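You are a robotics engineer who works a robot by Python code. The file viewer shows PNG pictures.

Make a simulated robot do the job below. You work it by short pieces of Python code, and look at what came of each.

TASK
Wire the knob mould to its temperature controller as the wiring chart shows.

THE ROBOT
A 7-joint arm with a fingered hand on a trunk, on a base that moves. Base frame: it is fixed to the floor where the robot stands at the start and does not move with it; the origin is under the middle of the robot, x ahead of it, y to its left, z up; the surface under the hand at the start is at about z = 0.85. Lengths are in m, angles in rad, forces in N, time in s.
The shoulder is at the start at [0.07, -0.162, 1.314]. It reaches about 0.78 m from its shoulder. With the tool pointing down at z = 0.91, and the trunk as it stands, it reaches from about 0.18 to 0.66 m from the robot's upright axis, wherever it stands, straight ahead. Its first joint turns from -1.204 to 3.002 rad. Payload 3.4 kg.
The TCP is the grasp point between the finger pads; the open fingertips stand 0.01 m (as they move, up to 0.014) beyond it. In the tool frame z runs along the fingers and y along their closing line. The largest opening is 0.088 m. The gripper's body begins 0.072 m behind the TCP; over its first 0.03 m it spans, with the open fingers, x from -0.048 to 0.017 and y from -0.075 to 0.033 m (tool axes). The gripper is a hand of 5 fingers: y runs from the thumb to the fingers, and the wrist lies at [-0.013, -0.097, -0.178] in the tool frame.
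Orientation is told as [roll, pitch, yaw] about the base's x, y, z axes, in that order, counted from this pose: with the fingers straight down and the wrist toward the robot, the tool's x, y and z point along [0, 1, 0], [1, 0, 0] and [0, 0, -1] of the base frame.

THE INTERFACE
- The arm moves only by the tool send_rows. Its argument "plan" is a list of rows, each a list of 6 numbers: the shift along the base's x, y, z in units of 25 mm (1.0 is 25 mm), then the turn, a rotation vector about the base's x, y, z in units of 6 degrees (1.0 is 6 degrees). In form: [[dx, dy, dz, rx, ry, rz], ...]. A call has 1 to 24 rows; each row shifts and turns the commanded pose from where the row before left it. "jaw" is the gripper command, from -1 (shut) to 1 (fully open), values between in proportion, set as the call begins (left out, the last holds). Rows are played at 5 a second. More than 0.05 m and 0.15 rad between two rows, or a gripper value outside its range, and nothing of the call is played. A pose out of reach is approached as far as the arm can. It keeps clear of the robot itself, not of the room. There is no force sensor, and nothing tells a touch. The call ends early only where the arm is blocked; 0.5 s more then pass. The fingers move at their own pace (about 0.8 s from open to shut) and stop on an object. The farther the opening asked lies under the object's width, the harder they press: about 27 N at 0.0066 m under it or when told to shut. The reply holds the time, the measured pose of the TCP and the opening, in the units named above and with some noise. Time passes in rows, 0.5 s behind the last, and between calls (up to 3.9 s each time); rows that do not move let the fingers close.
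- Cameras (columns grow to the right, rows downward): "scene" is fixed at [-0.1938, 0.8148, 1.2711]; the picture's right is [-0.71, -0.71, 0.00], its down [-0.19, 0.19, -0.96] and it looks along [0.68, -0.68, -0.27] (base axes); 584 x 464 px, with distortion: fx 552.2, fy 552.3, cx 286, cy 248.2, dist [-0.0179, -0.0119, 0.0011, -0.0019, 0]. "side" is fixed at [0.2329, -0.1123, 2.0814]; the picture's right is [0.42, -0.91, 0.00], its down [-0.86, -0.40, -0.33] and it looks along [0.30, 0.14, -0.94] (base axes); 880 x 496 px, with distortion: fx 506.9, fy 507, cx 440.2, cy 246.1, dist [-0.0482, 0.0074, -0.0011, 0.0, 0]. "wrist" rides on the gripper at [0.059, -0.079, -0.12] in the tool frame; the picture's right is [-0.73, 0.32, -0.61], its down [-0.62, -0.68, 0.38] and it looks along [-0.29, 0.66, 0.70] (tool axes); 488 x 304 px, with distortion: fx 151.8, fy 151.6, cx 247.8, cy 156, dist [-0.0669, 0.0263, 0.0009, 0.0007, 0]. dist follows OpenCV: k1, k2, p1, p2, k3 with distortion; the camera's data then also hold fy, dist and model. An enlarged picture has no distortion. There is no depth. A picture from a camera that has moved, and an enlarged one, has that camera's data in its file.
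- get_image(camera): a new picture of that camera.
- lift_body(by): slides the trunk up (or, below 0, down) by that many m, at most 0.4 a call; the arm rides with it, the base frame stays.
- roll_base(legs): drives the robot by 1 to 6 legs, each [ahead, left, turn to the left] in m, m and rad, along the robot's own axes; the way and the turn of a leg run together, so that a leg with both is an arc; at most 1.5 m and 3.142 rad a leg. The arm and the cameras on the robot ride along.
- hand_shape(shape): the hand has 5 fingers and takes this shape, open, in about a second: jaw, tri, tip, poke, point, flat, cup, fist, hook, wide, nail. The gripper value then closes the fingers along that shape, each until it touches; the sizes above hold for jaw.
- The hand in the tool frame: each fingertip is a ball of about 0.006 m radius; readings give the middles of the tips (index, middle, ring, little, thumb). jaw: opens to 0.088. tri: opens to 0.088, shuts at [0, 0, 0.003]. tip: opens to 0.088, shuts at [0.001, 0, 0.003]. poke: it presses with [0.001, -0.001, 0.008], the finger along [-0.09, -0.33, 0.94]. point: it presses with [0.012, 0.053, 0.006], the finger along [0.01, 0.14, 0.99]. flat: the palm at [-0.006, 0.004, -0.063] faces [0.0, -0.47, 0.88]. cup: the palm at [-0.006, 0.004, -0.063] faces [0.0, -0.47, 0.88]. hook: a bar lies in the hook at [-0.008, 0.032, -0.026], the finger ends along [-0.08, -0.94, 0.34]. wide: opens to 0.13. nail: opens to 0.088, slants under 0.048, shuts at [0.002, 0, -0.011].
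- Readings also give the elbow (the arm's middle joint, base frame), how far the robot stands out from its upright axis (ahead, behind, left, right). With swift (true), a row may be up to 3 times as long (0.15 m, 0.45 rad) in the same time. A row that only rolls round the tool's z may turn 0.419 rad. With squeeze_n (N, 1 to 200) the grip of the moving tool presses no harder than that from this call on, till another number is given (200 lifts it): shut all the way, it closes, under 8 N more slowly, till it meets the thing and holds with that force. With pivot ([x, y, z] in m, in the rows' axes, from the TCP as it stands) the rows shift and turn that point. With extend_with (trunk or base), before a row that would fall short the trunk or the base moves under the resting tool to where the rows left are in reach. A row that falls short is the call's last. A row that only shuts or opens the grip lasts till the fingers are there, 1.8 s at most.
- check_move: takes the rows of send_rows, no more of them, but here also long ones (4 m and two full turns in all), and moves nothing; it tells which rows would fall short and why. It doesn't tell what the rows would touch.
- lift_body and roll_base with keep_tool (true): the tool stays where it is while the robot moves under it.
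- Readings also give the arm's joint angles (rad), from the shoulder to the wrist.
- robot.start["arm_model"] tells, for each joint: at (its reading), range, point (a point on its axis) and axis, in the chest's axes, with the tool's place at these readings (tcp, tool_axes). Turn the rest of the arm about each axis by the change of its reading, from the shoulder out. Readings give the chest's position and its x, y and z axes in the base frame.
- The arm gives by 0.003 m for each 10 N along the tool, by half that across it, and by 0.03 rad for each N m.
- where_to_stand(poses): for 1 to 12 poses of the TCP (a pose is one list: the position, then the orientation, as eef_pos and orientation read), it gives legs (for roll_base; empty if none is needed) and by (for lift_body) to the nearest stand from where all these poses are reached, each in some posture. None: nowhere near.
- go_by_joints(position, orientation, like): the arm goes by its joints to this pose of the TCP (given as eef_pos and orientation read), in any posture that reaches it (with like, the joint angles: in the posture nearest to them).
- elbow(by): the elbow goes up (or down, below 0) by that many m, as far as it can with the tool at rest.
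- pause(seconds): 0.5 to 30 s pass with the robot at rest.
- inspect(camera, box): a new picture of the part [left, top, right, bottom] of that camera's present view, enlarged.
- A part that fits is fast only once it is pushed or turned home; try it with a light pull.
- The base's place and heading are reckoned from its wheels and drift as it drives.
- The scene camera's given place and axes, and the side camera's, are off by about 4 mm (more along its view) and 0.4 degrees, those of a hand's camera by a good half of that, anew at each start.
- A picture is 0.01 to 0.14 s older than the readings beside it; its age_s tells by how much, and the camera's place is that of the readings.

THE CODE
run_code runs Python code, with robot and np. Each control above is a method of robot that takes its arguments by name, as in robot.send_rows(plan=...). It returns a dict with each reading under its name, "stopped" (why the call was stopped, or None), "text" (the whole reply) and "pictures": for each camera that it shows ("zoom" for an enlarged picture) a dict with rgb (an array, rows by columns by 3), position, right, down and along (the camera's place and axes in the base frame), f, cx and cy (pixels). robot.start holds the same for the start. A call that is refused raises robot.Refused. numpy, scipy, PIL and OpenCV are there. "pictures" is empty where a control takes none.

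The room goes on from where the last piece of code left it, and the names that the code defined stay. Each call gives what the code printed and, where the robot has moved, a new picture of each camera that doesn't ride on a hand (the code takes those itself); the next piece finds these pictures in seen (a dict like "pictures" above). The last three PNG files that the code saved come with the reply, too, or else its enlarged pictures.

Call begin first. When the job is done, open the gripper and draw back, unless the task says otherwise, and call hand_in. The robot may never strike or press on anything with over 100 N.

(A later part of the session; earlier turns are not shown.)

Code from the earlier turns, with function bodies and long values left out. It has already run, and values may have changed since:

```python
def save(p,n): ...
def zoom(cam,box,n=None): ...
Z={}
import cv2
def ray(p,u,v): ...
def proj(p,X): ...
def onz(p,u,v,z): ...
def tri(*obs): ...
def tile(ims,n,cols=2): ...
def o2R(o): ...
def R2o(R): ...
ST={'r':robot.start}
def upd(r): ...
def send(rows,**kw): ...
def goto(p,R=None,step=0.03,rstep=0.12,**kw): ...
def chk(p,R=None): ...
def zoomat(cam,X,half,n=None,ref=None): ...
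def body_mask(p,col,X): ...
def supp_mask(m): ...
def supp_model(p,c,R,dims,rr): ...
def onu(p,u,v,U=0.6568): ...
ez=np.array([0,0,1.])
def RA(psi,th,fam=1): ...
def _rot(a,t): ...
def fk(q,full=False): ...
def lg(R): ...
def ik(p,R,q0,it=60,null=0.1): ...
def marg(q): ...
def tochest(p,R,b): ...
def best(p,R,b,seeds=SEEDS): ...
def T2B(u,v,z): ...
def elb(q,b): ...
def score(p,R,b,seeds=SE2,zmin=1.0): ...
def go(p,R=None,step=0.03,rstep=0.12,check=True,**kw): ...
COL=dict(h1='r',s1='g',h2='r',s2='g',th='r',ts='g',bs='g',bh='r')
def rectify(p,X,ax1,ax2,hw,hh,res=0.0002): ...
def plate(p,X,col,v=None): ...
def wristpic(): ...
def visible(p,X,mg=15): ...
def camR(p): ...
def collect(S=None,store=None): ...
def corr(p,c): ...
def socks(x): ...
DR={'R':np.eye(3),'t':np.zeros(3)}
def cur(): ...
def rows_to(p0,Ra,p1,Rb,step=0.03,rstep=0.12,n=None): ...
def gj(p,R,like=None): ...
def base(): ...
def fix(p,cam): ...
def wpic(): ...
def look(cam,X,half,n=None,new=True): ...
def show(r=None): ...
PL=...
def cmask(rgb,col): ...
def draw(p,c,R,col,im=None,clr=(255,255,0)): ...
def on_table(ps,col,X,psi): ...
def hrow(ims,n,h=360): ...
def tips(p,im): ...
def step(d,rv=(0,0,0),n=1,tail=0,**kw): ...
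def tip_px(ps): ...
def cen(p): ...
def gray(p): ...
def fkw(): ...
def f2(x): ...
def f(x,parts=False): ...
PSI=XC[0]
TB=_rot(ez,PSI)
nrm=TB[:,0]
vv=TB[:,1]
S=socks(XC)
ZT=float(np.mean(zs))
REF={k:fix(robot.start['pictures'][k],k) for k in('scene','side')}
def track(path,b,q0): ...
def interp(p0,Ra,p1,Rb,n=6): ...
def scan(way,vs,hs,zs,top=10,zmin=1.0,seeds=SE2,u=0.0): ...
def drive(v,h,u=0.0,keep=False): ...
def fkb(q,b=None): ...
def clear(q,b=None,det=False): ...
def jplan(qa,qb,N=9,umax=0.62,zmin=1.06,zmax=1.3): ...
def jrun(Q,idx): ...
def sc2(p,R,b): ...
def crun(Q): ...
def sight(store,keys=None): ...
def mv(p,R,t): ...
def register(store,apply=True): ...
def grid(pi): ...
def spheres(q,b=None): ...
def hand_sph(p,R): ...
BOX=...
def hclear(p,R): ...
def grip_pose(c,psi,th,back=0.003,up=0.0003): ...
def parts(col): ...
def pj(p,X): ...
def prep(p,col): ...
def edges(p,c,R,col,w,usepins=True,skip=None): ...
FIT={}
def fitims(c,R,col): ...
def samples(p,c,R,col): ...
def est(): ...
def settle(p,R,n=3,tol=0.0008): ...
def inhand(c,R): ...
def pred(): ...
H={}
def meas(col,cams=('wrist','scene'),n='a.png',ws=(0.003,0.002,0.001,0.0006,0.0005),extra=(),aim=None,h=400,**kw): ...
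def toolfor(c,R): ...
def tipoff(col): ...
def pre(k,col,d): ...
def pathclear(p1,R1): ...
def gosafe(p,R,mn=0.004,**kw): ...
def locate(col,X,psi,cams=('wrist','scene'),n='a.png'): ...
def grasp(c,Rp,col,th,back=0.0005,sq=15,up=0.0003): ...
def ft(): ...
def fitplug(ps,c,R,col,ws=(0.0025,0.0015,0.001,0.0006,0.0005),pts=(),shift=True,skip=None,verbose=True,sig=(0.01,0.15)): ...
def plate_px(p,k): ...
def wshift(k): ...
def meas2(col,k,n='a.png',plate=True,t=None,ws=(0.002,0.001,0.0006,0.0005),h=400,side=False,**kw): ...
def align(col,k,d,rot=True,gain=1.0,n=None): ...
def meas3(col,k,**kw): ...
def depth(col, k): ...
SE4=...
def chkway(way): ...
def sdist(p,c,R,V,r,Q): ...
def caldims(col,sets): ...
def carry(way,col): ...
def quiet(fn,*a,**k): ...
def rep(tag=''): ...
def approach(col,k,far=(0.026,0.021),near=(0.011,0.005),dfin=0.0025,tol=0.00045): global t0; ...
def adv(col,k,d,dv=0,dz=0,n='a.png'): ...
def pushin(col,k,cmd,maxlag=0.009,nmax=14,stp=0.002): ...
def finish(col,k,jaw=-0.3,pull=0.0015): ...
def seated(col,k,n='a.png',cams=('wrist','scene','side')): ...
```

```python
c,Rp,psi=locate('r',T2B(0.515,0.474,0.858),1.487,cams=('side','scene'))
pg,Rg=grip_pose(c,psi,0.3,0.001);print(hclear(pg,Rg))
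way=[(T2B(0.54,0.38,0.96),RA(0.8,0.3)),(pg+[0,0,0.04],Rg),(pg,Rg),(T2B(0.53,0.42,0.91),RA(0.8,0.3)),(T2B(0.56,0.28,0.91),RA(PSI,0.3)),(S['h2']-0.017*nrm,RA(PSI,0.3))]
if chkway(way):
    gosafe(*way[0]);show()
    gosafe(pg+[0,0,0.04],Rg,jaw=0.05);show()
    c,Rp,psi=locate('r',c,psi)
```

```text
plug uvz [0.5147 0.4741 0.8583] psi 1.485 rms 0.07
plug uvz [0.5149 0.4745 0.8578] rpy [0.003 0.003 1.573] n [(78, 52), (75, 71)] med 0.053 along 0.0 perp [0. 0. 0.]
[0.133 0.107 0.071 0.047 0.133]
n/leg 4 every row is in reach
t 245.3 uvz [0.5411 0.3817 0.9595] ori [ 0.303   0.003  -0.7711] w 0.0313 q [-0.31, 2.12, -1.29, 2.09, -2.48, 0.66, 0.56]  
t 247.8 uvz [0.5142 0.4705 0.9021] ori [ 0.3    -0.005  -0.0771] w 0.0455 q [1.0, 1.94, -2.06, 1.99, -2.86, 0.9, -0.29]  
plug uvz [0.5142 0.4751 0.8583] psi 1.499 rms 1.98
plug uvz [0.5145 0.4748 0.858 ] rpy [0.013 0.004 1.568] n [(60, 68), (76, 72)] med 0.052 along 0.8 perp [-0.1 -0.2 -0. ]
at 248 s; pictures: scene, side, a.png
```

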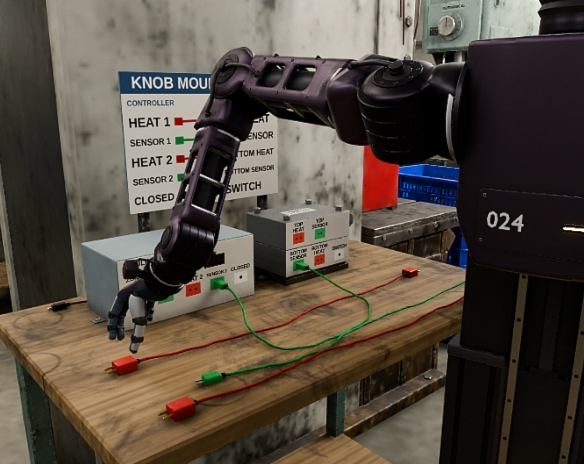

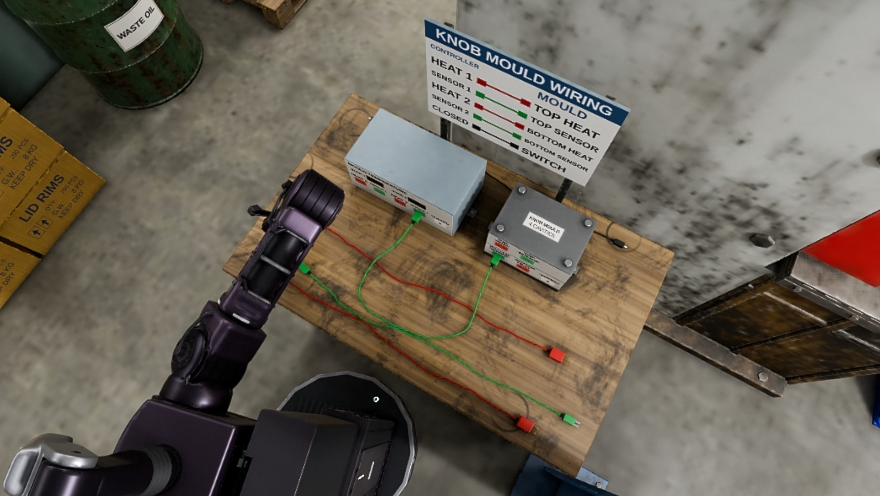

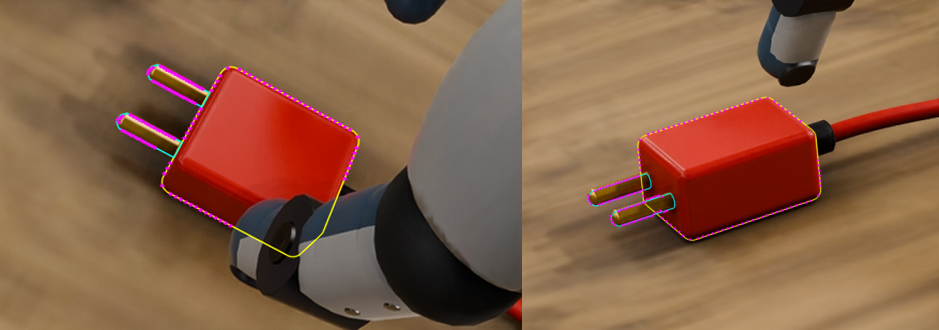

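```python
grasp(c,Rp,'r',0.3,back=0.002,sq=18,up=0.0005)
step([0,0,0.012],n=3,tail=2);ft();upd(robot.pause(seconds=2));ft();meas('r')
```

```text
clear [0.133 0.107 0.071 0.047 0.133]
settle err [ 0.5 -0.  -0.5]
t 250.1 uvz [0.5137 0.4703 0.8623] ori [ 0.302  -0.002  -0.0801] w 0.0455 q [1.36, 1.98, -2.33, 1.94, -2.88, 0.92, -0.41]  
in hand [3.  0.8 5.5] [-3.127 -0.306  0.001]
0.0204 [[0.0064, 0.0146, 0.0036], [-0.0081, 0.0159, 0.0027], [0.0001, -0.0172, 0.0024]]
w 0.0189 [[7.3, 14.7, 3.4], [-7.0, 16.1, 2.5], [0.2, -18.6, 1.5]]
w 0.0184 [[7.0, 14.9, 3.8], [-7.5, 15.2, 2.8], [0.4, -17.3, 2.9]]
plug uvz [0.5126 0.4762 0.8711] rpy [0.032 0.035 1.559] n [(56, 68), (61, 72)] med 0.057 along 0.7 perp [-0.4 -0.8 -0.1]
in hand [3.8 0.4 5.2] [-3.113 -0.337  0.011]
at 255 s; pictures: scene, side, a.png
```

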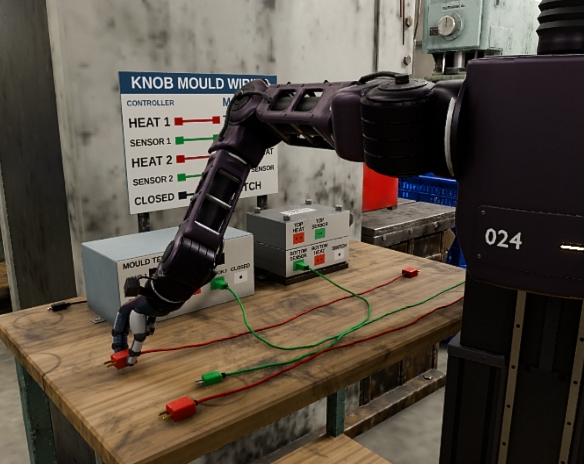

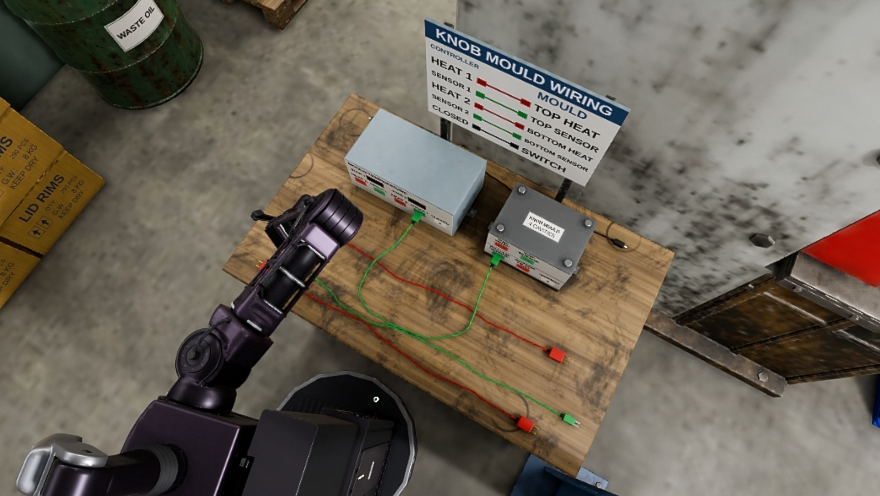

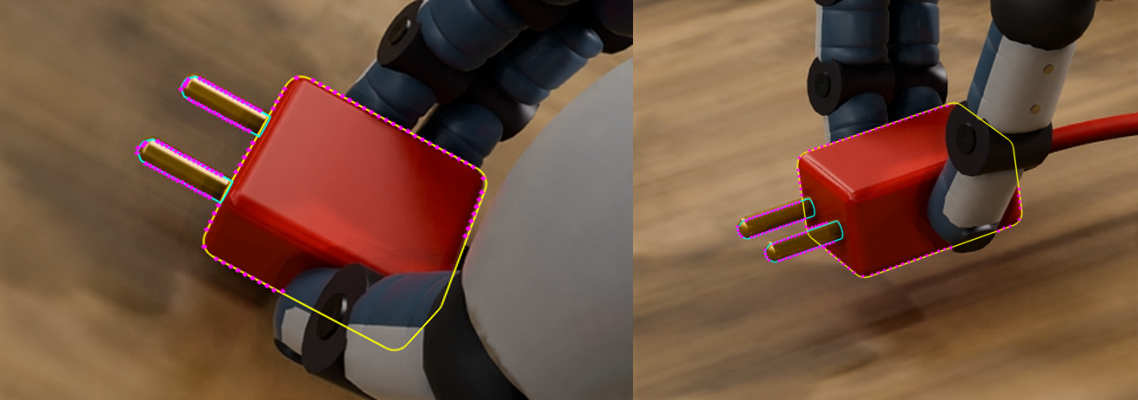

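```python
ok=carry([(T2B(0.53,0.45,0.91),1.1),(T2B(0.55,0.38,0.92),0.45),(T2B(0.56,0.29,0.91),PSI)],'r')
if ok:
    meas('r',n=None);carry([(pre('h2','r',0.035),PSI)],'r');meas2('r','h2');print(hclear(*toolfor(pre('h2','r',-0.014),TB)))
```

```text
t 256.7 uvz [0.5263 0.446  0.9122] ori [ 0.334  -0.035  -0.4591] w 0.0185 q [1.28, 2.04, -2.12, 2.05, -2.63, 1.22, -0.3]  
w 0.0185 [[7.0, 14.9, 3.8], [-7.5, 15.2, 2.8], [0.4, -17.3, 2.9]]
t 259.2 uvz [0.5473 0.3765 0.9231] ori [ 0.338  -0.033  -1.1151] w 0.0179 q [0.96, 1.97, -1.92, 1.94, -2.16, 1.3, 0.1]  
w 0.0179 [[8.1, 14.8, 3.3], [-5.4, 16.0, 3.8], [-1.5, -18.1, 2.1]]
t 261.1 uvz [0.5561 0.2908 0.9153] ori [ 0.336  -0.028  -1.6351] w 0.0179 q [0.86, 1.96, -2.01, 1.77, -1.78, 1.15, 0.27]  
w 0.0179 [[8.1, 14.8, 3.3], [-5.4, 16.0, 3.8], [-0.1, -18.0, 3.0]]
plug uvz [0.5619 0.2926 0.9099] rpy [-0.011 -0.008  0.062] n [(53, 72), (54, 6)] med 0.058 along -0.2 perp [ 0.3  0.9 -0.6]
in hand [ 3.8 -1.8  7.1] [-3.108 -0.326 -0.051]
t 262.2 uvz [0.5838 0.26   0.9024] ori [ 0.326  -0.021  -1.7001] w 0.0179 q [0.87, 1.94, -2.13, 1.62, -1.68, 1.02, 0.16]  
w 0.0179 [[7.0, 14.4, 4.0], [-7.0, 15.1, 3.0], [1.7, -18.3, 2.8]]
wrist shift by plate [ 0.5  0.4 -0.1] area 1.0
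plug uvz [0.5904 0.2613 0.8984] rpy [-0.006  0.015 -0.055] n [(51, 68), (54, 2)] med 0.075 along 0.0 perp [ 0.2  0.5 -0.3]
in hand [ 4.9 -1.7  5.9] [-3.128 -0.341  0.004]
TIP err mm [-33.63  -0.98  -0.67] rot [-0.006  0.015 -0.055]
[0.078 0.057 0.037 0.03  0.036]
at 262 s; pictures: scene, side, a.png
```

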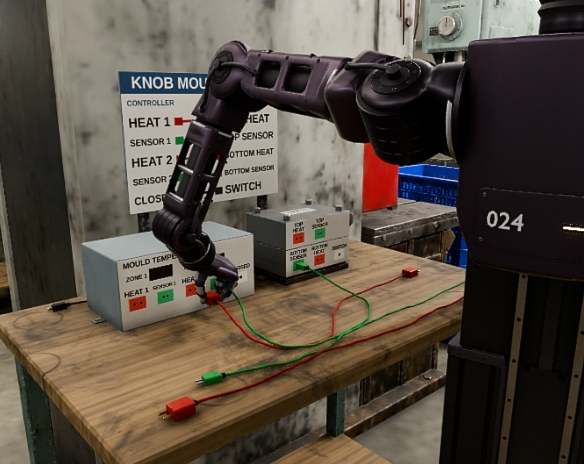

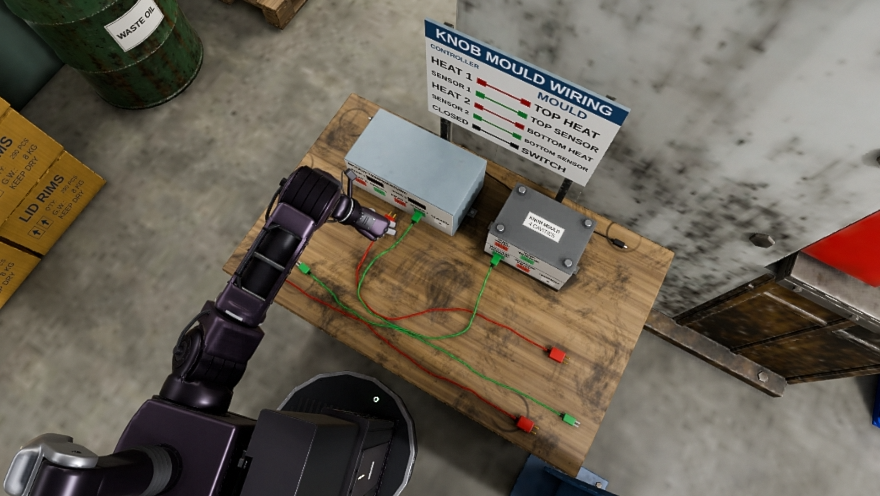

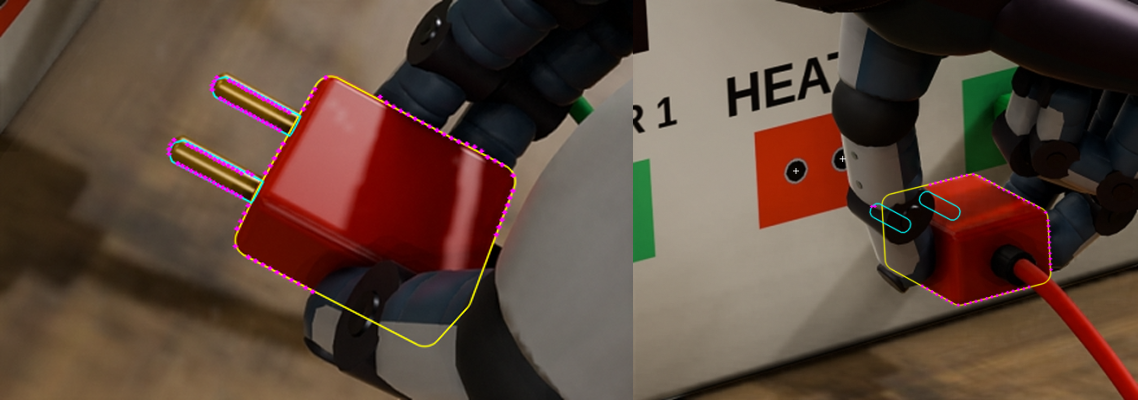

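```python
TS=[]
def wshift(k):
    if k not in COL or (S[k]-REF['wrist']['position'])@nrm<0.005:return None
    z=look('wrist',S[k],42,new=False);o=plate_px(z,k)
    if o is None or not 0.75<o[1]<1.25:return None
    uv=pj(z,S[k])[0]+o[0];O,d=ray(z,*uv);t=(S[k]-O)-d*((S[k]-O)@d);return t
def m4(col,k,n=None,ws=(0.002,0.001,0.0006,0.0005),h=400,**kw):
    c,R=pred();X=c+R[:,0]*0.008
    pw=look('wrist',X,46);ps=look('scene',(X+S[k])/2,30);t=wshift(k);H['t']=t
    if t is not None:TS.append(t)
    elif TS:t=np.mean(TS[-5:],0)
    else:t=np.zeros(3)
    pw=mv(pw,np.eye(3),t);c=c+t
    c,R=quiet(fitplug,[pw,ps],c,R,col,ws=ws,**kw);H['x'],H['R']=quiet(inhand,c-t,R);H['c']=c;H['Rw']=R
    H['e']=TB.T@(c+R[:,0]*tipoff(col)-S[k]);rep()
    if n:
        ims=fitims(c,R,col)
        for p,im in zip([pw,ps],ims):
            for sy in(-1,1):
                uv=pj(p,S[k]+vv*sy*PL[col]['py'])[0];cv2.drawMarker(im,(int(round(uv[0])),int(round(uv[1]))),(255,255,255),cv2.MARKER_CROSS,7,1)
        hrow(ims,n,h)
def approach(col,k,ds=(0.025,0.017,0.01,0.005),dfin=0.0025,tol=0.00045):
    for d in ds:
        align(col,k,d,rot=np.abs(lg(H['Rw']@TB.T)@TB[:,(1 if col=='k' else 0):]).max()>0.02);m4(col,k)
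    for i in range(5):
        align(col,k,dfin,rot=False,gain=0.75);m4(col,k,n='a.png')
        if np.abs(H['e'][1:]).max()<tol:break
approach('r','h2')
```

```text
tip [-25.78  -1.25   1.  ] rot [ 0.032 -0.001 -0.011] hand [ 5.4 -1.9  6.4] n [(52, 68), (56, 2)] t [ 0.  -0.3  0.2] perp [ 0.1  0.1 -0.1]
 tip [-16.59   0.82   0.22] rot [-0.006 -0.004  0.026] hand [ 3.7 -1.4  6. ] n [(52, 72), (56, 2)] t [ 1.3  0.7 -0. ] perp [ 0.1  0.2 -0.1]
 tip [-10.64   0.11  -0.82] rot [-0.003  0.005  0.001] hand [ 3.5 -0.6  6.2] n [(51, 72), (55, 1)] t [ 1.5  1.1 -0.4] perp [ 0. -0.  0.]
 tip [-5.27  0.32  0.41] rot [0.001 0.004 0.003] hand [ 4.2 -0.1  6.1] n [(52, 72), (52, 1)] t [ 1.4  1.8 -0.9] perp [ 0.1  0.1 -0.1]
 tip [-3.6   1.97  0.33] rot [-0.019  0.002  0.069] hand [4.7 0.3 5.3] n [(54, 72), (50, 8)] t [ 0.2  1.4 -0.8] perp [ 0.   0.1 -0.1]
 tip [-3.06 -1.14  0.39] rot [-0.019  0.009  0.038] hand [ 4.  -2.   7.2] n [(56, 72), (53, 4)] t [ 0.4 -0.2  0.2] perp [ 0.1  0.3 -0.2]
 tip [-1.74 -0.58 -0.78] rot [-0.019  0.007  0.04 ] hand [3.4 0.2 6.6] n [(55, 72), (52, 4)] t None perp [-0.3 -0.9  0.6]
 tip [-2.72 -0.46  0.41] rot [-0.019  0.008  0.031] hand [ 4.6 -1.2  7.5] n [(54, 72), (51, 3)] t [-0.2  0.  -0.1] perp [ 0.1  0.2 -0.1]
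 tip [-2.4  -1.    0.13] rot [ 0.002 -0.004 -0.015] hand [ 4.  -0.6  5.6] n [(50, 68), (52, 1)] t [ 1.   0.4 -0.1] perp [ 0.  0. -0.]
at 270 s; pictures: scene, side, a.png
```

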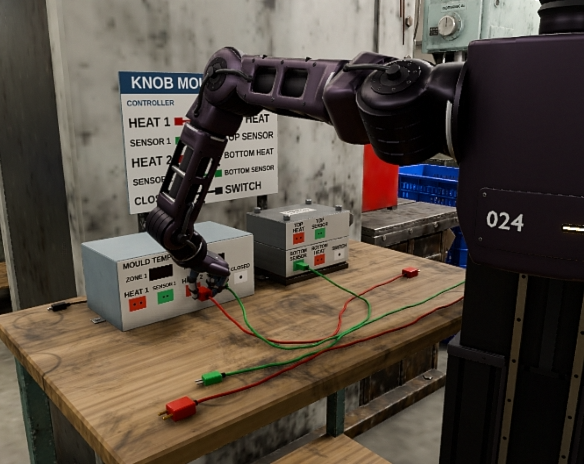

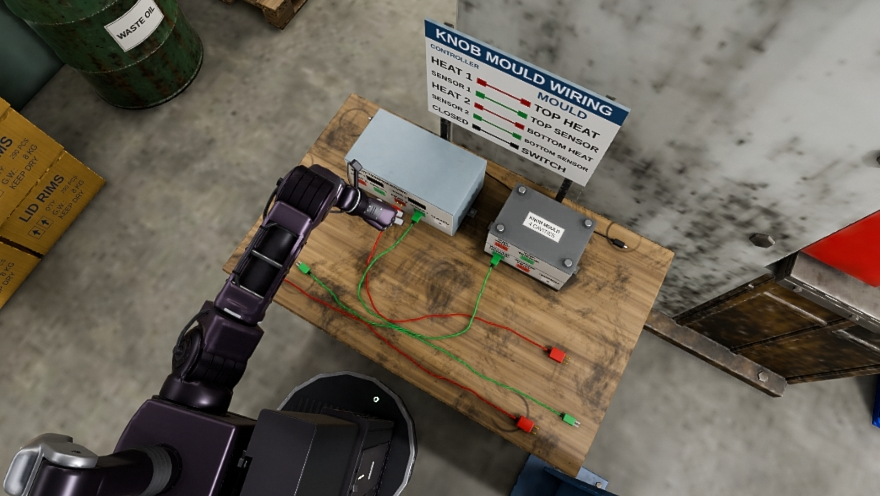

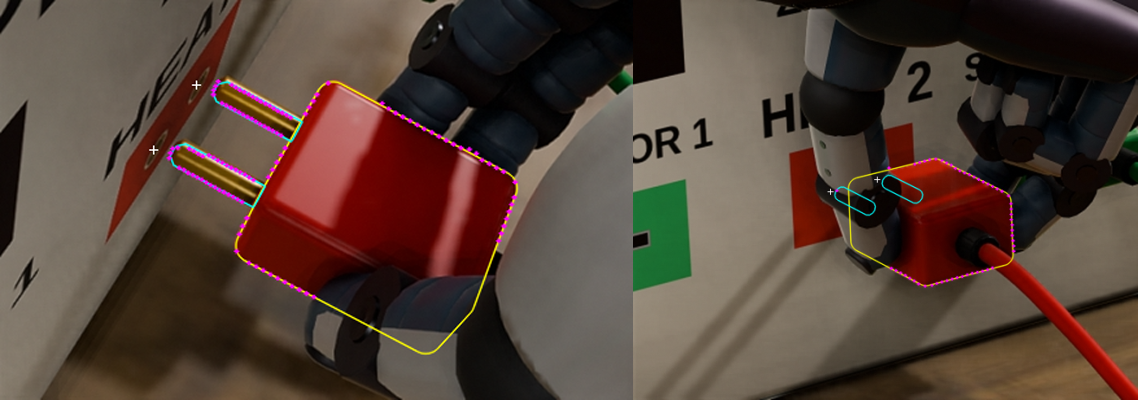

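```python
step(TB@np.array([0.002,0.0008,0]),tail=2);m4('r','h2',n='b.png')
e=H['e'].copy()
if np.abs(e[1:]).max()<0.0013:
    step(TB@np.array([0.0025,-0.5*e[1],-0.5*e[2]]),tail=2);m4('r','h2',n='a.png',skip=lambda p,kk,X,q:kk>0 and X[0]>0.025)
H['cmd']=0.0021
```

```text
tip [-1.51  1.57  0.13] rot [-0.001  0.007  0.001] hand [ 4.  -1.1  4.5] n [(50, 70), (49, 2)] t None perp [ 0.1  0.2 -0.1]
at 271 s; pictures: scene, side, b.png
```

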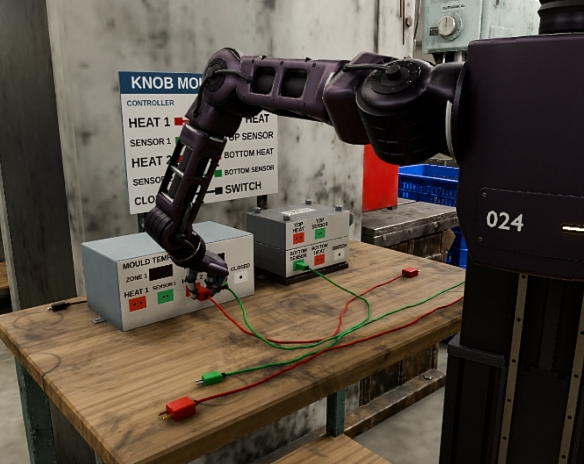

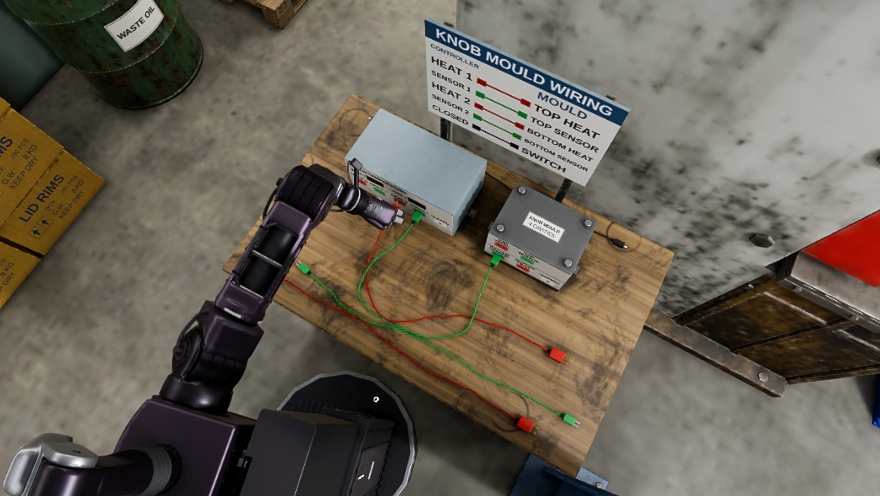

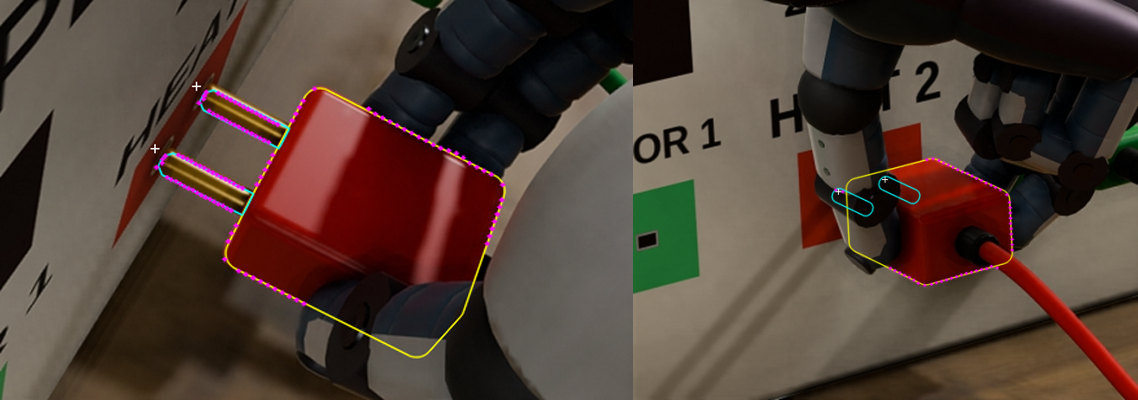

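```python
H['e'][0]=0.0
pushin('r','h2',0.0,maxlag=0.006)
save(look('wrist',S['h2']-0.015*nrm,46),'b.png')
```

```text
cmd 2.0 depth 2.65 tcp [-36.6  -0.2   5.6] fy [ 14.4  15.2 -18.4]
cmd 4.0 depth 3.54 tcp [-33.7  -0.6   4.2] fy [ 14.4  15.2 -18. ]
cmd 6.0 depth 4.89 tcp [-31.9  -0.5   4.9] fy [ 14.4  15.2 -18. ]
cmd 8.0 depth 5.66 tcp [-30.4  -0.1   5.2] fy [ 14.4  15.2 -18. ]
cmd 10.0 depth 7.15 tcp [-29.   -0.9   6.2] fy [ 14.4  15.2 -18. ]
cmd 12.0 depth 8.17 tcp [-27.1  -0.2   5. ] fy [ 14.4  15.2 -17.5]
cmd 14.0 depth 8.56 tcp [-25.8   0.1   5.2] fy [ 14.4  15.2 -17.5]
cmd 16.0 depth 8.57 tcp [-25.9  -1.4   3.2] fy [ 14.4  15.2 -17.5]
at 277 s; pictures: scene, side, a.png, b.png
```

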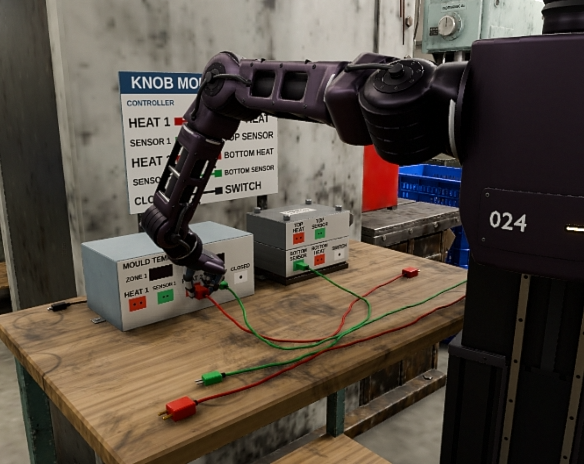

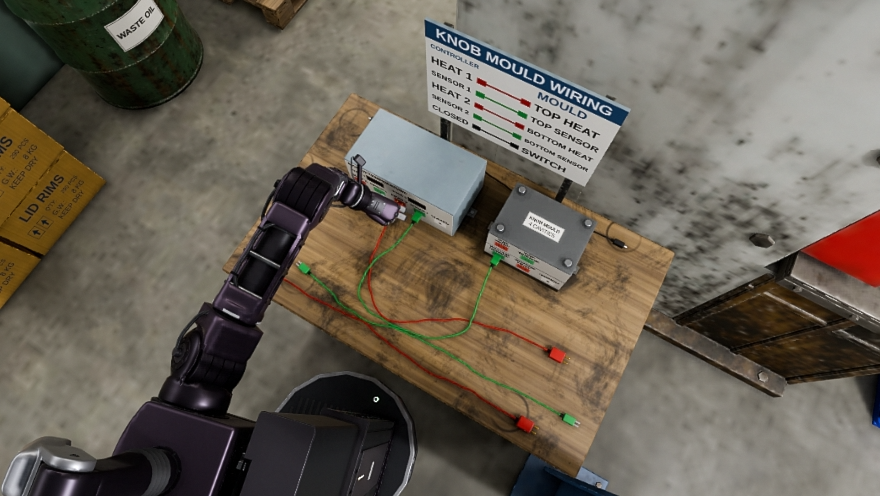

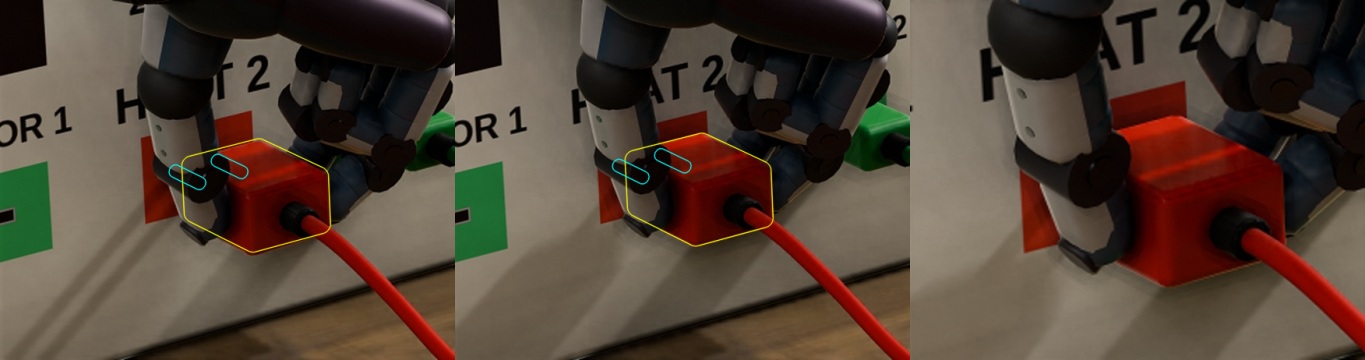

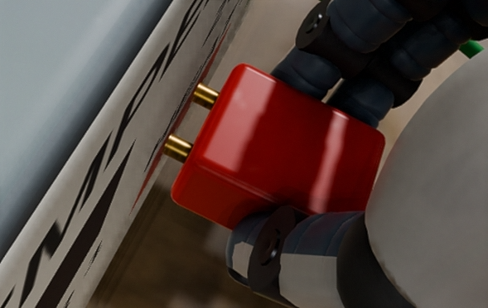

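```python
d=pushin('r','h2',H['cmd'],maxlag=0.0125)
if d>0.0135: finish('r','h2',jaw=-0.12)
```

```text
cmd 18.0 depth 9.49 tcp [-25.5  -1.4   3.2] fy [ 14.4  15.2 -17.5]
cmd 20.0 depth 13.49 tcp [-22.6  -0.6   4.5] fy [ 14.4  15.2 -17.5]
cmd 22.0 depth 14.44 tcp [-21.   -0.9   4.9] fy [ 15.2  15.2 -17.5]
push 23.5 14.55
after light pull 14.76 [-0.0235 -0.0006  0.0051]
t 286.9 uvz [0.5558 0.2614 0.9476] ori [ 0.331  -0.04   -1.6561] w 0.0381 q [0.78, 2.09, -1.96, 1.86, -1.77, 1.15, 0.23]  
h2 gap/offset mm [ 0.2   0.13 -0.02] rot [ 0.014  0.011 -0.007] [64, 49, 60]
at 287 s; pictures: scene, side, a.png
```

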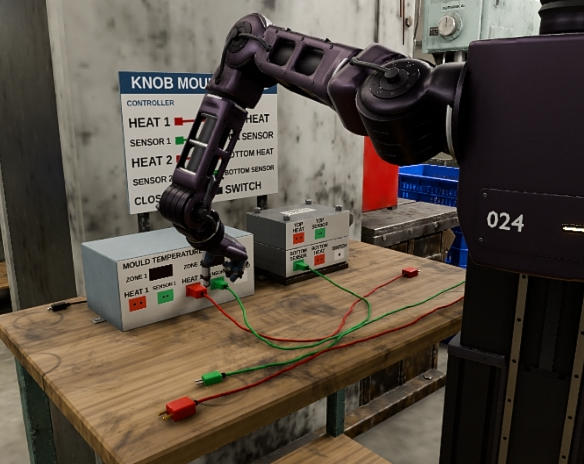

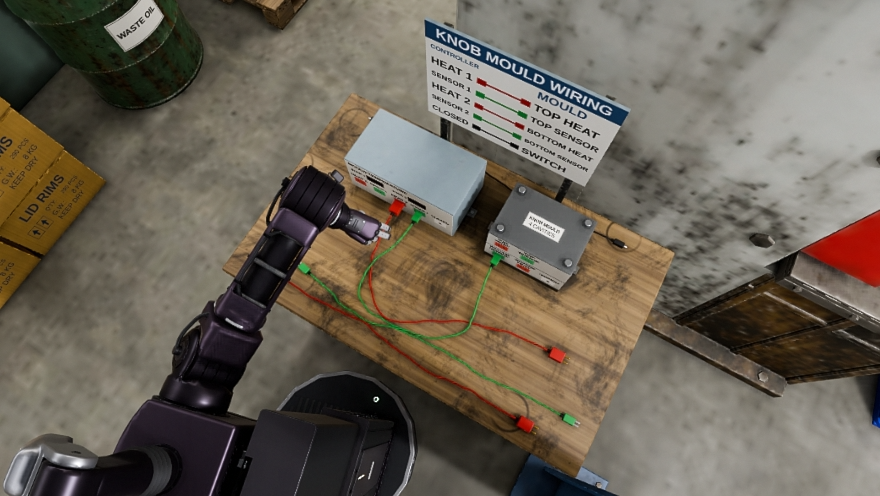

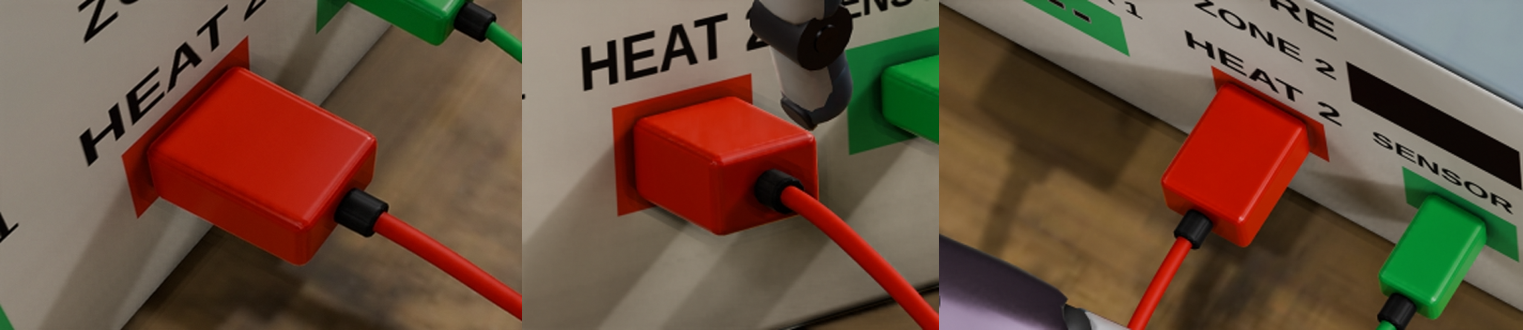

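```python
def way_for(c,psi,k,th):
    pg,Rg=grip_pose(c,psi,th)
    return [(pg,Rg),((pg+S[k])/2+[-0.02,0,0.04],RA(0.7,th)),(S[k]-0.07*nrm,RA(PSI,th)),(S[k]-0.015*nrm,RA(PSI,th))]
G2L=(T2B(0.3935,0.393,0.856),1.49);R2L=(T2B(0.345,0.471,0.858),1.475)
for nm,(c,psi),k,th in (('g2',G2L,'s1',0.2),('r2',R2L,'h1',0.3)):
    print(nm);scan(way_for(c,psi,k,th),[0.17,0.28],[1.75,2.1],[1.26,1.4],top=6,seeds=SE4)
```

```text
g2
0.17 (0.17, 2.1, 1.26) [-0.4, 1.6, -1.5, 2.2, -0.1, -1.2, -2.3] [-0.6, 1.4, -1.9, 0.8, 0.4, 0.8, -1.2] [1.24 1.2 ]
-1.0 (0.17, 1.75, 1.26) [-0.8, 1.7, -0.8, 2.3, 0.1, -1.3, -2.8] [1.1, 1.8, -2.3, 1.1, 1.7, -1.1, -3.0] [1.26 1.26]
-1.0 (0.17, 1.75, 1.4) [-0.8, 0.7, -0.1, 1.8, -0.2, -1.2, 2.5] [-0.2, 1.0, -0.2, 0.4, 1.1, -1.2, 2.5] [1.22 1.23]
-1.0 (0.17, 1.75, 1.4) [-0.2, 1.2, -1.2, 1.8, 0.0, -1.2, -3.0] [-0.2, 1.1, -0.8, 0.4, 1.6, -1.1, -3.0] [1.27 1.24]
-1.0 (0.17, 2.1, 1.4) [-0.4, 1.2, -1.3, 1.7, -0.0, -1.1, -2.5] [-0.6, 0.9, -0.1, 0.1, 1.6, -1.1, -3.0] [1.27 1.22]
-1.0 (0.17, 2.1, 1.4) [-1.1, 0.4, 0.3, 1.7, -0.2, -1.0, 2.6] [-0.6, 0.9, 0.7, 0.0, 0.8, -1.1, 2.2] [1.25 1.23]
r2
-1.0 (0.17, 1.75, 1.4) [-0.6, 0.7, -0.2, 1.8, -0.2, -1.3, 2.5] [0.2, 0.9, -0.3, 0.1, 0.8, -1.2, 2.5] [1.18 1.22]
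-1.0 (0.17, 1.75, 1.4) [-0.6, 0.5, 0.0, 1.8, 2.8, 1.2, -0.8] [0.3, 0.9, 2.1, 0.1, 1.5, 1.2, -0.7] [1.16 1.23]
-1.0 (0.17, 2.1, 1.26) [-0.7, 1.7, -1.0, 2.3, 0.1, -1.3, -2.4] [1.7, 2.1, -2.6, 0.9, 1.5, -1.2, -3.0] [1.25 1.22]
-1.0 (0.17, 2.1, 1.4) [-0.9, 0.3, 0.3, 1.7, -0.3, -1.1, 2.4] [-0.6, 0.8, 1.1, 0.4, 0.3, -1.3, 2.5] [1.2  1.22]
-1.0 (0.17, 2.1, 1.4) [-0.4, 1.2, -1.1, 1.7, 0.1, -1.2, -2.6] [-0.5, 0.9, -0.3, 0.1, 1.6, -1.1, -3.0] [1.27 1.22]
-1.0 (0.28, 1.75, 1.4) [-0.9, 0.4, 0.0, 1.9, -0.5, -1.1, 2.5] [0.1, 0.7, 2.0, 0.6, -1.1, -1.1, 2.0] [1.2  1.17]
at 287 s; pictures: none, as the robot has not moved
```

```python
SE5=[np.array(s) for s in ([0.5,1.7,-1.6,1.8,-2.5,0.9,-0.4],[0,1.5,-1.0,1.8,-2.3,0.8,-0.6],[1.0,1.2,-1.8,1.6,-2.2,0.8,-1.0])]
def sc3(p,R,b,seeds=SE5):
    o=[(m,q) for m,q in best(p,R,b,seeds) if elb(q,b)[2]>1.0 and q[4]<0 and q[5]>0]
    return o[0] if o else (-1,np.zeros(7))
PG=[grip_pose(*G2L,0.2),grip_pose(*R2L,0.3)]
for u in (0,-0.12):
  for v in (-0.05,0.05,0.17):
    for h in (1.0,1.4,1.75):
        out=[]
        for z in (1.26,1.4):
            xy=T2B(u,v,0);b=(xy[0],xy[1],h,z);o=[sc3(*g,b) for g in PG];out.append((np.round([a[0] for a in o],2).tolist(),np.round(o[1][1],1).tolist()))
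        print(u,v,h,out)
```

```text
0 -0.05 1.0 [([0.21, 0.24], [1.3, 0.1, -2.1, 1.0, -2.2, 1.2, -0.6]), ([0.47, -1.0], [0.0, 0.0, 0.0, 0.0, 0.0, 0.0, 0.0])]
0 -0.05 1.4 [([0.13, 0.18], [1.4, 0.6, -2.2, 1.4, -2.3, 1.2, -0.3]), ([0.4, 0.47], [1.0, 0.4, -2.1, 0.7, -2.4, 0.9, -0.4])]
0 -0.05 1.75 [([0.14, 0.14], [1.3, 1.2, -2.0, 1.6, -2.4, 1.3, -0.3]), ([0.33, 0.43], [0.9, 0.8, -2.0, 1.1, -2.4, 1.0, -0.2])]
0 0.05 1.0 [([0.1, 0.14], [1.5, 0.3, -2.3, 1.6, -2.3, 1.3, -0.2]), ([0.26, 0.33], [1.0, 0.2, -2.2, 1.0, -2.5, 1.1, -0.3])]
0 0.05 1.4 [([0.0, 0.04], [1.4, 0.8, -2.3, 1.9, -2.5, 1.4, -0.1]), ([0.16, 0.27], [1.0, 0.6, -2.2, 1.3, -2.6, 1.1, -0.0])]
0 0.05 1.75 [([0.11, 0.0], [1.1, 1.4, -1.9, 2.0, -2.6, 1.4, -0.1]), ([0.08, 0.19], [0.9, 1.0, -2.1, 1.5, -2.7, 1.1, 0.1])]
0 0.17 1.0 [([-1, -1], [0.0, 0.0, 0.0, 0.0, 0.0, 0.0, 0.0]), ([0.01, 0.12], [1.1, 0.4, -2.4, 1.5, -2.7, 1.3, 0.0])]
0 0.17 1.4 [([-1, -1], [0.0, 0.0, 0.0, 0.0, 0.0, 0.0, 0.0]), ([-1.0, 0.03], [1.0, 0.8, -2.3, 1.7, -2.8, 1.3, 0.2])]
0 0.17 1.75 [([-1, -1], [0.0, 0.0, 0.0, 0.0, 0.0, 0.0, 0.0]), ([-1, -1], [0.0, 0.0, 0.0, 0.0, 0.0, 0.0, 0.0])]
-0.12 -0.05 1.0 [([0.41, 0.46], [1.3, 0.2, -2.0, 0.7, -2.2, 1.0, -1.0]), ([-1, -1], [0.0, 0.0, 0.0, 0.0, 0.0, 0.0, 0.0])]
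-0.12 -0.05 1.4 [([0.37, 0.39], [1.3, 0.8, -2.0, 1.2, -2.3, 1.0, -0.7]), ([0.54, -1.0], [0.0, 0.0, 0.0, 0.0, 0.0, 0.0, 0.0])]
-0.12 -0.05 1.75 [([0.44, 0.42], [1.1, 1.3, -1.8, 1.4, -2.4, 1.0, -0.6]), ([0.48, 0.57], [0.7, 0.9, -1.9, 0.6, -2.3, 0.6, -0.5])]
-0.12 0.05 1.0 [([0.31, 0.31], [1.4, 0.5, -2.1, 1.4, -2.4, 1.1, -0.6]), ([0.31, 0.38], [1.0, 0.3, -2.1, 0.7, -2.5, 0.8, -0.6])]
-0.12 0.05 1.4 [([0.26, 0.25], [1.3, 1.1, -2.0, 1.7, -2.6, 1.2, -0.5]), ([0.17, 0.24], [1.0, 0.8, -2.1, 1.1, -2.6, 0.8, -0.3])]
-0.12 0.05 1.75 [([0.18, 0.22], [0.8, 1.6, -1.7, 1.8, -2.6, 1.0, -0.3]), ([0.08, 0.15], [0.7, 1.1, -1.9, 1.2, -2.7, 0.8, -0.0])]
-0.12 0.17 1.0 [([0.12, 0.16], [1.3, 0.9, -2.1, 1.8, -2.7, 1.3, -0.5]), ([-1.0, 0.04], [1.0, 0.6, -2.2, 1.3, -2.8, 1.0, -0.2])]
-0.12 0.17 1.4 [([-1.0, 0.03], [0.9, 1.4, -1.8, 2.0, -2.8, 1.2, -0.4]), ([-1, -1], [0.0, 0.0, 0.0, 0.0, 0.0, 0.0, 0.0])]
-0.12 0.17 1.75 [([-1, -1], [0.0, 0.0, 0.0, 0.0, 0.0, 0.0, 0.0]), ([-1, -1], [0.0, 0.0, 0.0, 0.0, 0.0, 0.0, 0.0])]
at 287 s; pictures: none, as the robot has not moved
```

```python
g3=fix(Z['g3'],'scene');sdp=REF['side']
print('ctrl back-left foot',TB.T@onz(g3,421,247,ZT))
d1=fix(Z['d1'],'side');d2=fix(Z['d2'],'side')
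print('ctrl top',[TB.T@onz(d1,*q,0.985) for q in [(407,178),(487,67),(726,183),(651,306)]])
print('mould top',[TB.T@onz(d2,*q,0.998) for q in [(299,122),(349,39),(484,100),(435,196)]],'pins',[TB.T@onz(d2,*q,1.008) for q in [(318,115),(353,51),(467,107),(433,174)]])
a1=look('side',T2B(0.84,0.06,0.88),75);a2=look('scene',T2B(0.84,0.47,0.856),25);a3=look('side',T2B(0.848,-0.277,0.856),28)
kL=onz(g3,212,243,ZT+0.0062);print('kL',TB.T@kL)
cL,RL=fitplug([a2],kL,_rot(ez,1.49),'k',ws=(0.002,0.001,0.0006),sig=(0.003,0.15));i2=fitims(cL,RL,'k')[0]
kR=onz(fix(Z['d_kR'],'side'),455,255,ZT+0.0062)
cR,RR=fitplug([a3],kR,_rot(ez,-1.65),'k',ws=(0.002,0.001,0.0006),sig=(0.003,0.15));i3=fitims(cR,RR,'k')[0]
save(a1,'a.png');hrow([i2,i3],'b.png',400)
print('posts',[TB.T@onz(d1,*q,z) for q,z in [((634,137),0.95),((632,88),1.02)]],[TB.T@onz(d2,*q,z) for q,z in [((416,70),0.95),((432,34),1.02)]])
```

```text
ctrl back-left foot [0.8246 0.4143 0.8491]
ctrl top [array([0.6589, 0.415 , 0.985 ]), array([0.8233, 0.4141, 0.985 ]), array([0.826 , 0.1084, 0.985 ]), array([0.6583, 0.1087, 0.985 ])]
mould top [array([0.6582, 0.0149, 0.998 ]), array([0.8039, 0.0121, 0.998 ]), array([ 0.8124, -0.191 ,  0.998 ]), array([ 0.6543, -0.1901,  0.998 ])] pins [array([ 0.676 , -0.0037,  1.008 ]), array([ 0.7849, -0.0021,  1.008 ]), array([ 0.7863, -0.1742,  1.008 ]), array([ 0.6767, -0.1742,  1.008 ])]
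kL [0.8507 0.4636 0.8553]
plug uvz [0.8457 0.4645 0.8563] rpy [-0.501 -0.04   1.608] n [(49, 22)] med 0.177 along 0.0 perp [0. 0. 0.]
plug uvz [ 0.8483 -0.2774  0.8588] rpy [-0.206  0.168 -1.5  ] n [(48, 20)] med 0.104 along 0.0 perp [0. 0. 0.]
posts [array([0.8451, 0.2342, 0.95  ]), array([0.8601, 0.2459, 1.02  ])] [array([ 0.8322, -0.0903,  0.95  ]), array([ 0.8561, -0.0865,  1.02  ])]
at 287 s; pictures: a.png, b.png
```

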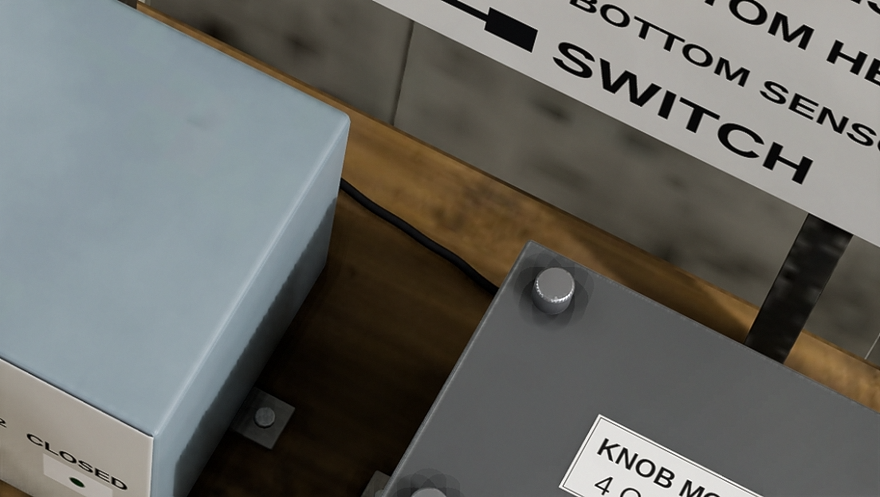

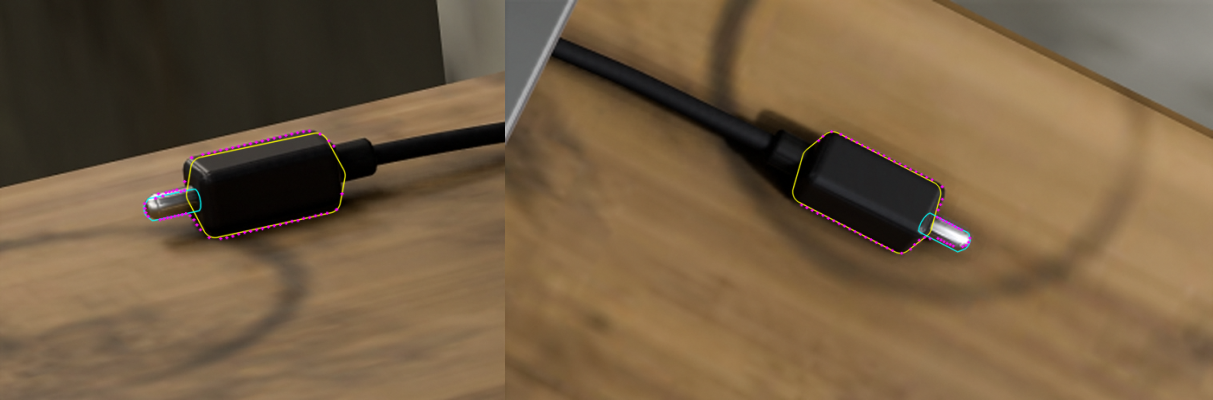

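```python
PL['k'].update(d=(0.030,0.014,0.014),rr=0.0022)
cL,RL=fitplug([a2],kL,_rot(ez,1.49),'k',ws=(0.002,0.001,0.0006),sig=(0.002,0.05));hrow(fitims(cL,RL,'k'),'a.png',300)
BOX[1]=((0.655,0.826),(0.106,0.416),(0,0.987));BOX[2]=((0.655,0.812),(-0.194,0.016),(0,0.999))
BOX+=[((0.776,0.796),(-0.184,-0.164),(0,1.012)),((0.776,0.796),(-0.013,0.007),(0,1.012))]
def grip_pose(c,psi,th,back=0.003,up=0.0003,fam=1):
    a=np.array([np.cos(psi),np.sin(psi),0]);R=RA(psi,th,fam)
    p=np.r_[c[:2],0]-a*(back+0.003*np.sin(th));p[2]=ZT+0.0035*np.cos(th)+0.0072*abs(np.sin(th))+0.0072+up
    return p,R
KL=(T2B(0.850,0.464,0.856),1.5)
pg,Rg=grip_pose(*KL,-0.15,0);print(hclear(pg,Rg))
wayK=[(pg,Rg),(T2B(0.81,0.46,1.05),Rg),(T2B(0.70,0.28,1.13),RA(1.7,0)),(T2B(0.58,0.12,1.08),RA(2.0,0))]
res=scan(wayK,[0.2,0.3,0.4],[1.3,1.75],[1.12,1.22],top=8,seeds=SE4+SE5)
```

```text
plug uvz [0.8503 0.4634 0.8549] rpy [-0.189 -0.076  1.753] n [(58, 22)] med 0.056 along 0.0 perp [0. 0. 0.]
[0.036 0.02  0.017 0.028 0.108]
at 287 s; pictures: a.png
```

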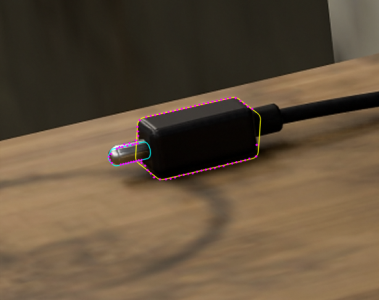

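```python
for u in (0,0.02,0.06):
  for v,h in ((0.4,1.2),(0.45,1.1),(0.35,1.4)):
    out=[]
    for z in (1.0,1.08,1.16):
        xy=T2B(u,v,0);b=(xy[0],xy[1],h,z);o=best(pg,Rg,b,SE4+SE5);out.append((round(o[0][0],2),np.round(o[0][1],1).tolist(),round(clear(o[0][1],b),3)) if o else None)
    print(u,v,h,out)
def rp(p,R): return [*map(float,DR['R'].T@(p-DR['t'])),*map(float,R2o(DR['R'].T@R))]
print(robot.where_to_stand(poses=[rp(pg,Rg)])['text'])
print(ST['r']['stands out'])
sd=REF['side'];print('carton',TB.T@onz(sd,105,180,0.0),TB.T@onz(sd,105,180,0.4),TB.T@onz(sd,0,305,0.0),'drum',TB.T@onz(sd,160,105,0.0),'pallet',TB.T@onz(sd,275,25,0.0))
sn=REF['scene'];print('shelf',[TB.T@onz(sn,345,435,z) for z in (0.2,0.3,0.4)],'legs',[TB.T@onz(sn,*q,0.8) for q in [(494,320),(25,365)]])
save(zoom('scene',[0,300,584,464]),'a.png')
```

```text
0 0.4 1.2 [None, None, None]
0 0.45 1.1 [None, None, None]
0 0.35 1.4 [None, None, None]
0.02 0.4 1.2 [(np.float64(0.42), [-0.7, 1.9, 0.0, 0.5, 1.9, -0.9, 0.4], np.float64(0.011)), (np.float64(0.49), [1.5, 1.4, -1.8, 0.5, 1.4, -0.9, 0.5], np.float64(0.011)), None]
0.02 0.45 1.1 [(np.float64(0.42), [-0.7, 1.9, 0.1, 0.6, 1.9, -0.9, 0.4], np.float64(0.011)), (np.float64(0.53), [1.5, 1.4, -1.8, 0.6, 1.3, -0.9, 0.5], np.float64(0.011)), (np.float64(0.18), [1.1, 1.2, -1.8, 0.2, 1.8, -0.7, 0.3], np.float64(0.011))]
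0.02 0.35 1.4 [(np.float64(0.19), [-0.8, 1.8, 0.0, 0.2, 2.1, -0.9, 0.3], np.float64(0.011)), (np.float64(0.17), [0.8, 1.4, -0.4, 0.2, 0.8, -1.0, 0.3], np.float64(0.011)), None]
0.06 0.4 1.2 [(np.float64(0.6), [-0.1, 2.0, -0.6, 1.0, -1.4, 0.8, -2.4], np.float64(0.011)), (np.float64(0.68), [-0.2, 1.8, -0.5, 1.0, -1.6, 0.7, -2.2], np.float64(0.011)), (np.float64(0.67), [1.2, 1.5, -1.7, 0.9, -1.9, 0.7, -2.2], np.float64(0.011))]
0.06 0.45 1.1 [(np.float64(0.61), [-0.1, 2.0, -0.5, 1.1, 1.7, -0.8, 0.7], np.float64(0.011)), (np.float64(0.68), [-0.3, 1.8, -0.4, 1.1, -1.7, 0.7, -2.3], np.float64(0.011)), (np.float64(0.68), [1.2, 1.5, -1.7, 0.9, -1.9, 0.7, -2.2], np.float64(0.011))]
0.06 0.35 1.4 [(np.float64(0.59), [0.2, 1.9, -1.0, 0.9, -1.4, 0.8, -2.4], np.float64(0.011)), (np.float64(0.72), [0.0, 1.8, -1.0, 0.9, 1.8, -0.6, 0.8], np.float64(0.011)), (np.float64(0.77), [-0.3, 1.7, -0.7, 0.8, -1.4, 0.6, -2.2], np.float64(0.011))]
legs: [[0.525, -0.675, 0.0], [0.0, 0.0, -0.262]]
by: -0.2
[0.261, 0.261, 0.261, 0.623]
carton [0.3861 1.7909 0.    ] [0.3583 1.4288 0.4   ] [-0.3032  1.7926  0.    ] drum [0.8335 1.8321 0.    ] pallet [1.5131 1.6243 0.    ]
shelf [array([ 0.8135, -0.3738,  0.2   ]), array([ 0.7133, -0.2645,  0.3   ]), array([ 0.6132, -0.1552,  0.4   ])] legs [array([ 0.2919, -0.2733,  0.8   ]), array([0.7437, 0.568 , 0.8   ])]
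at 287 s; pictures: scene, side, a.png
```

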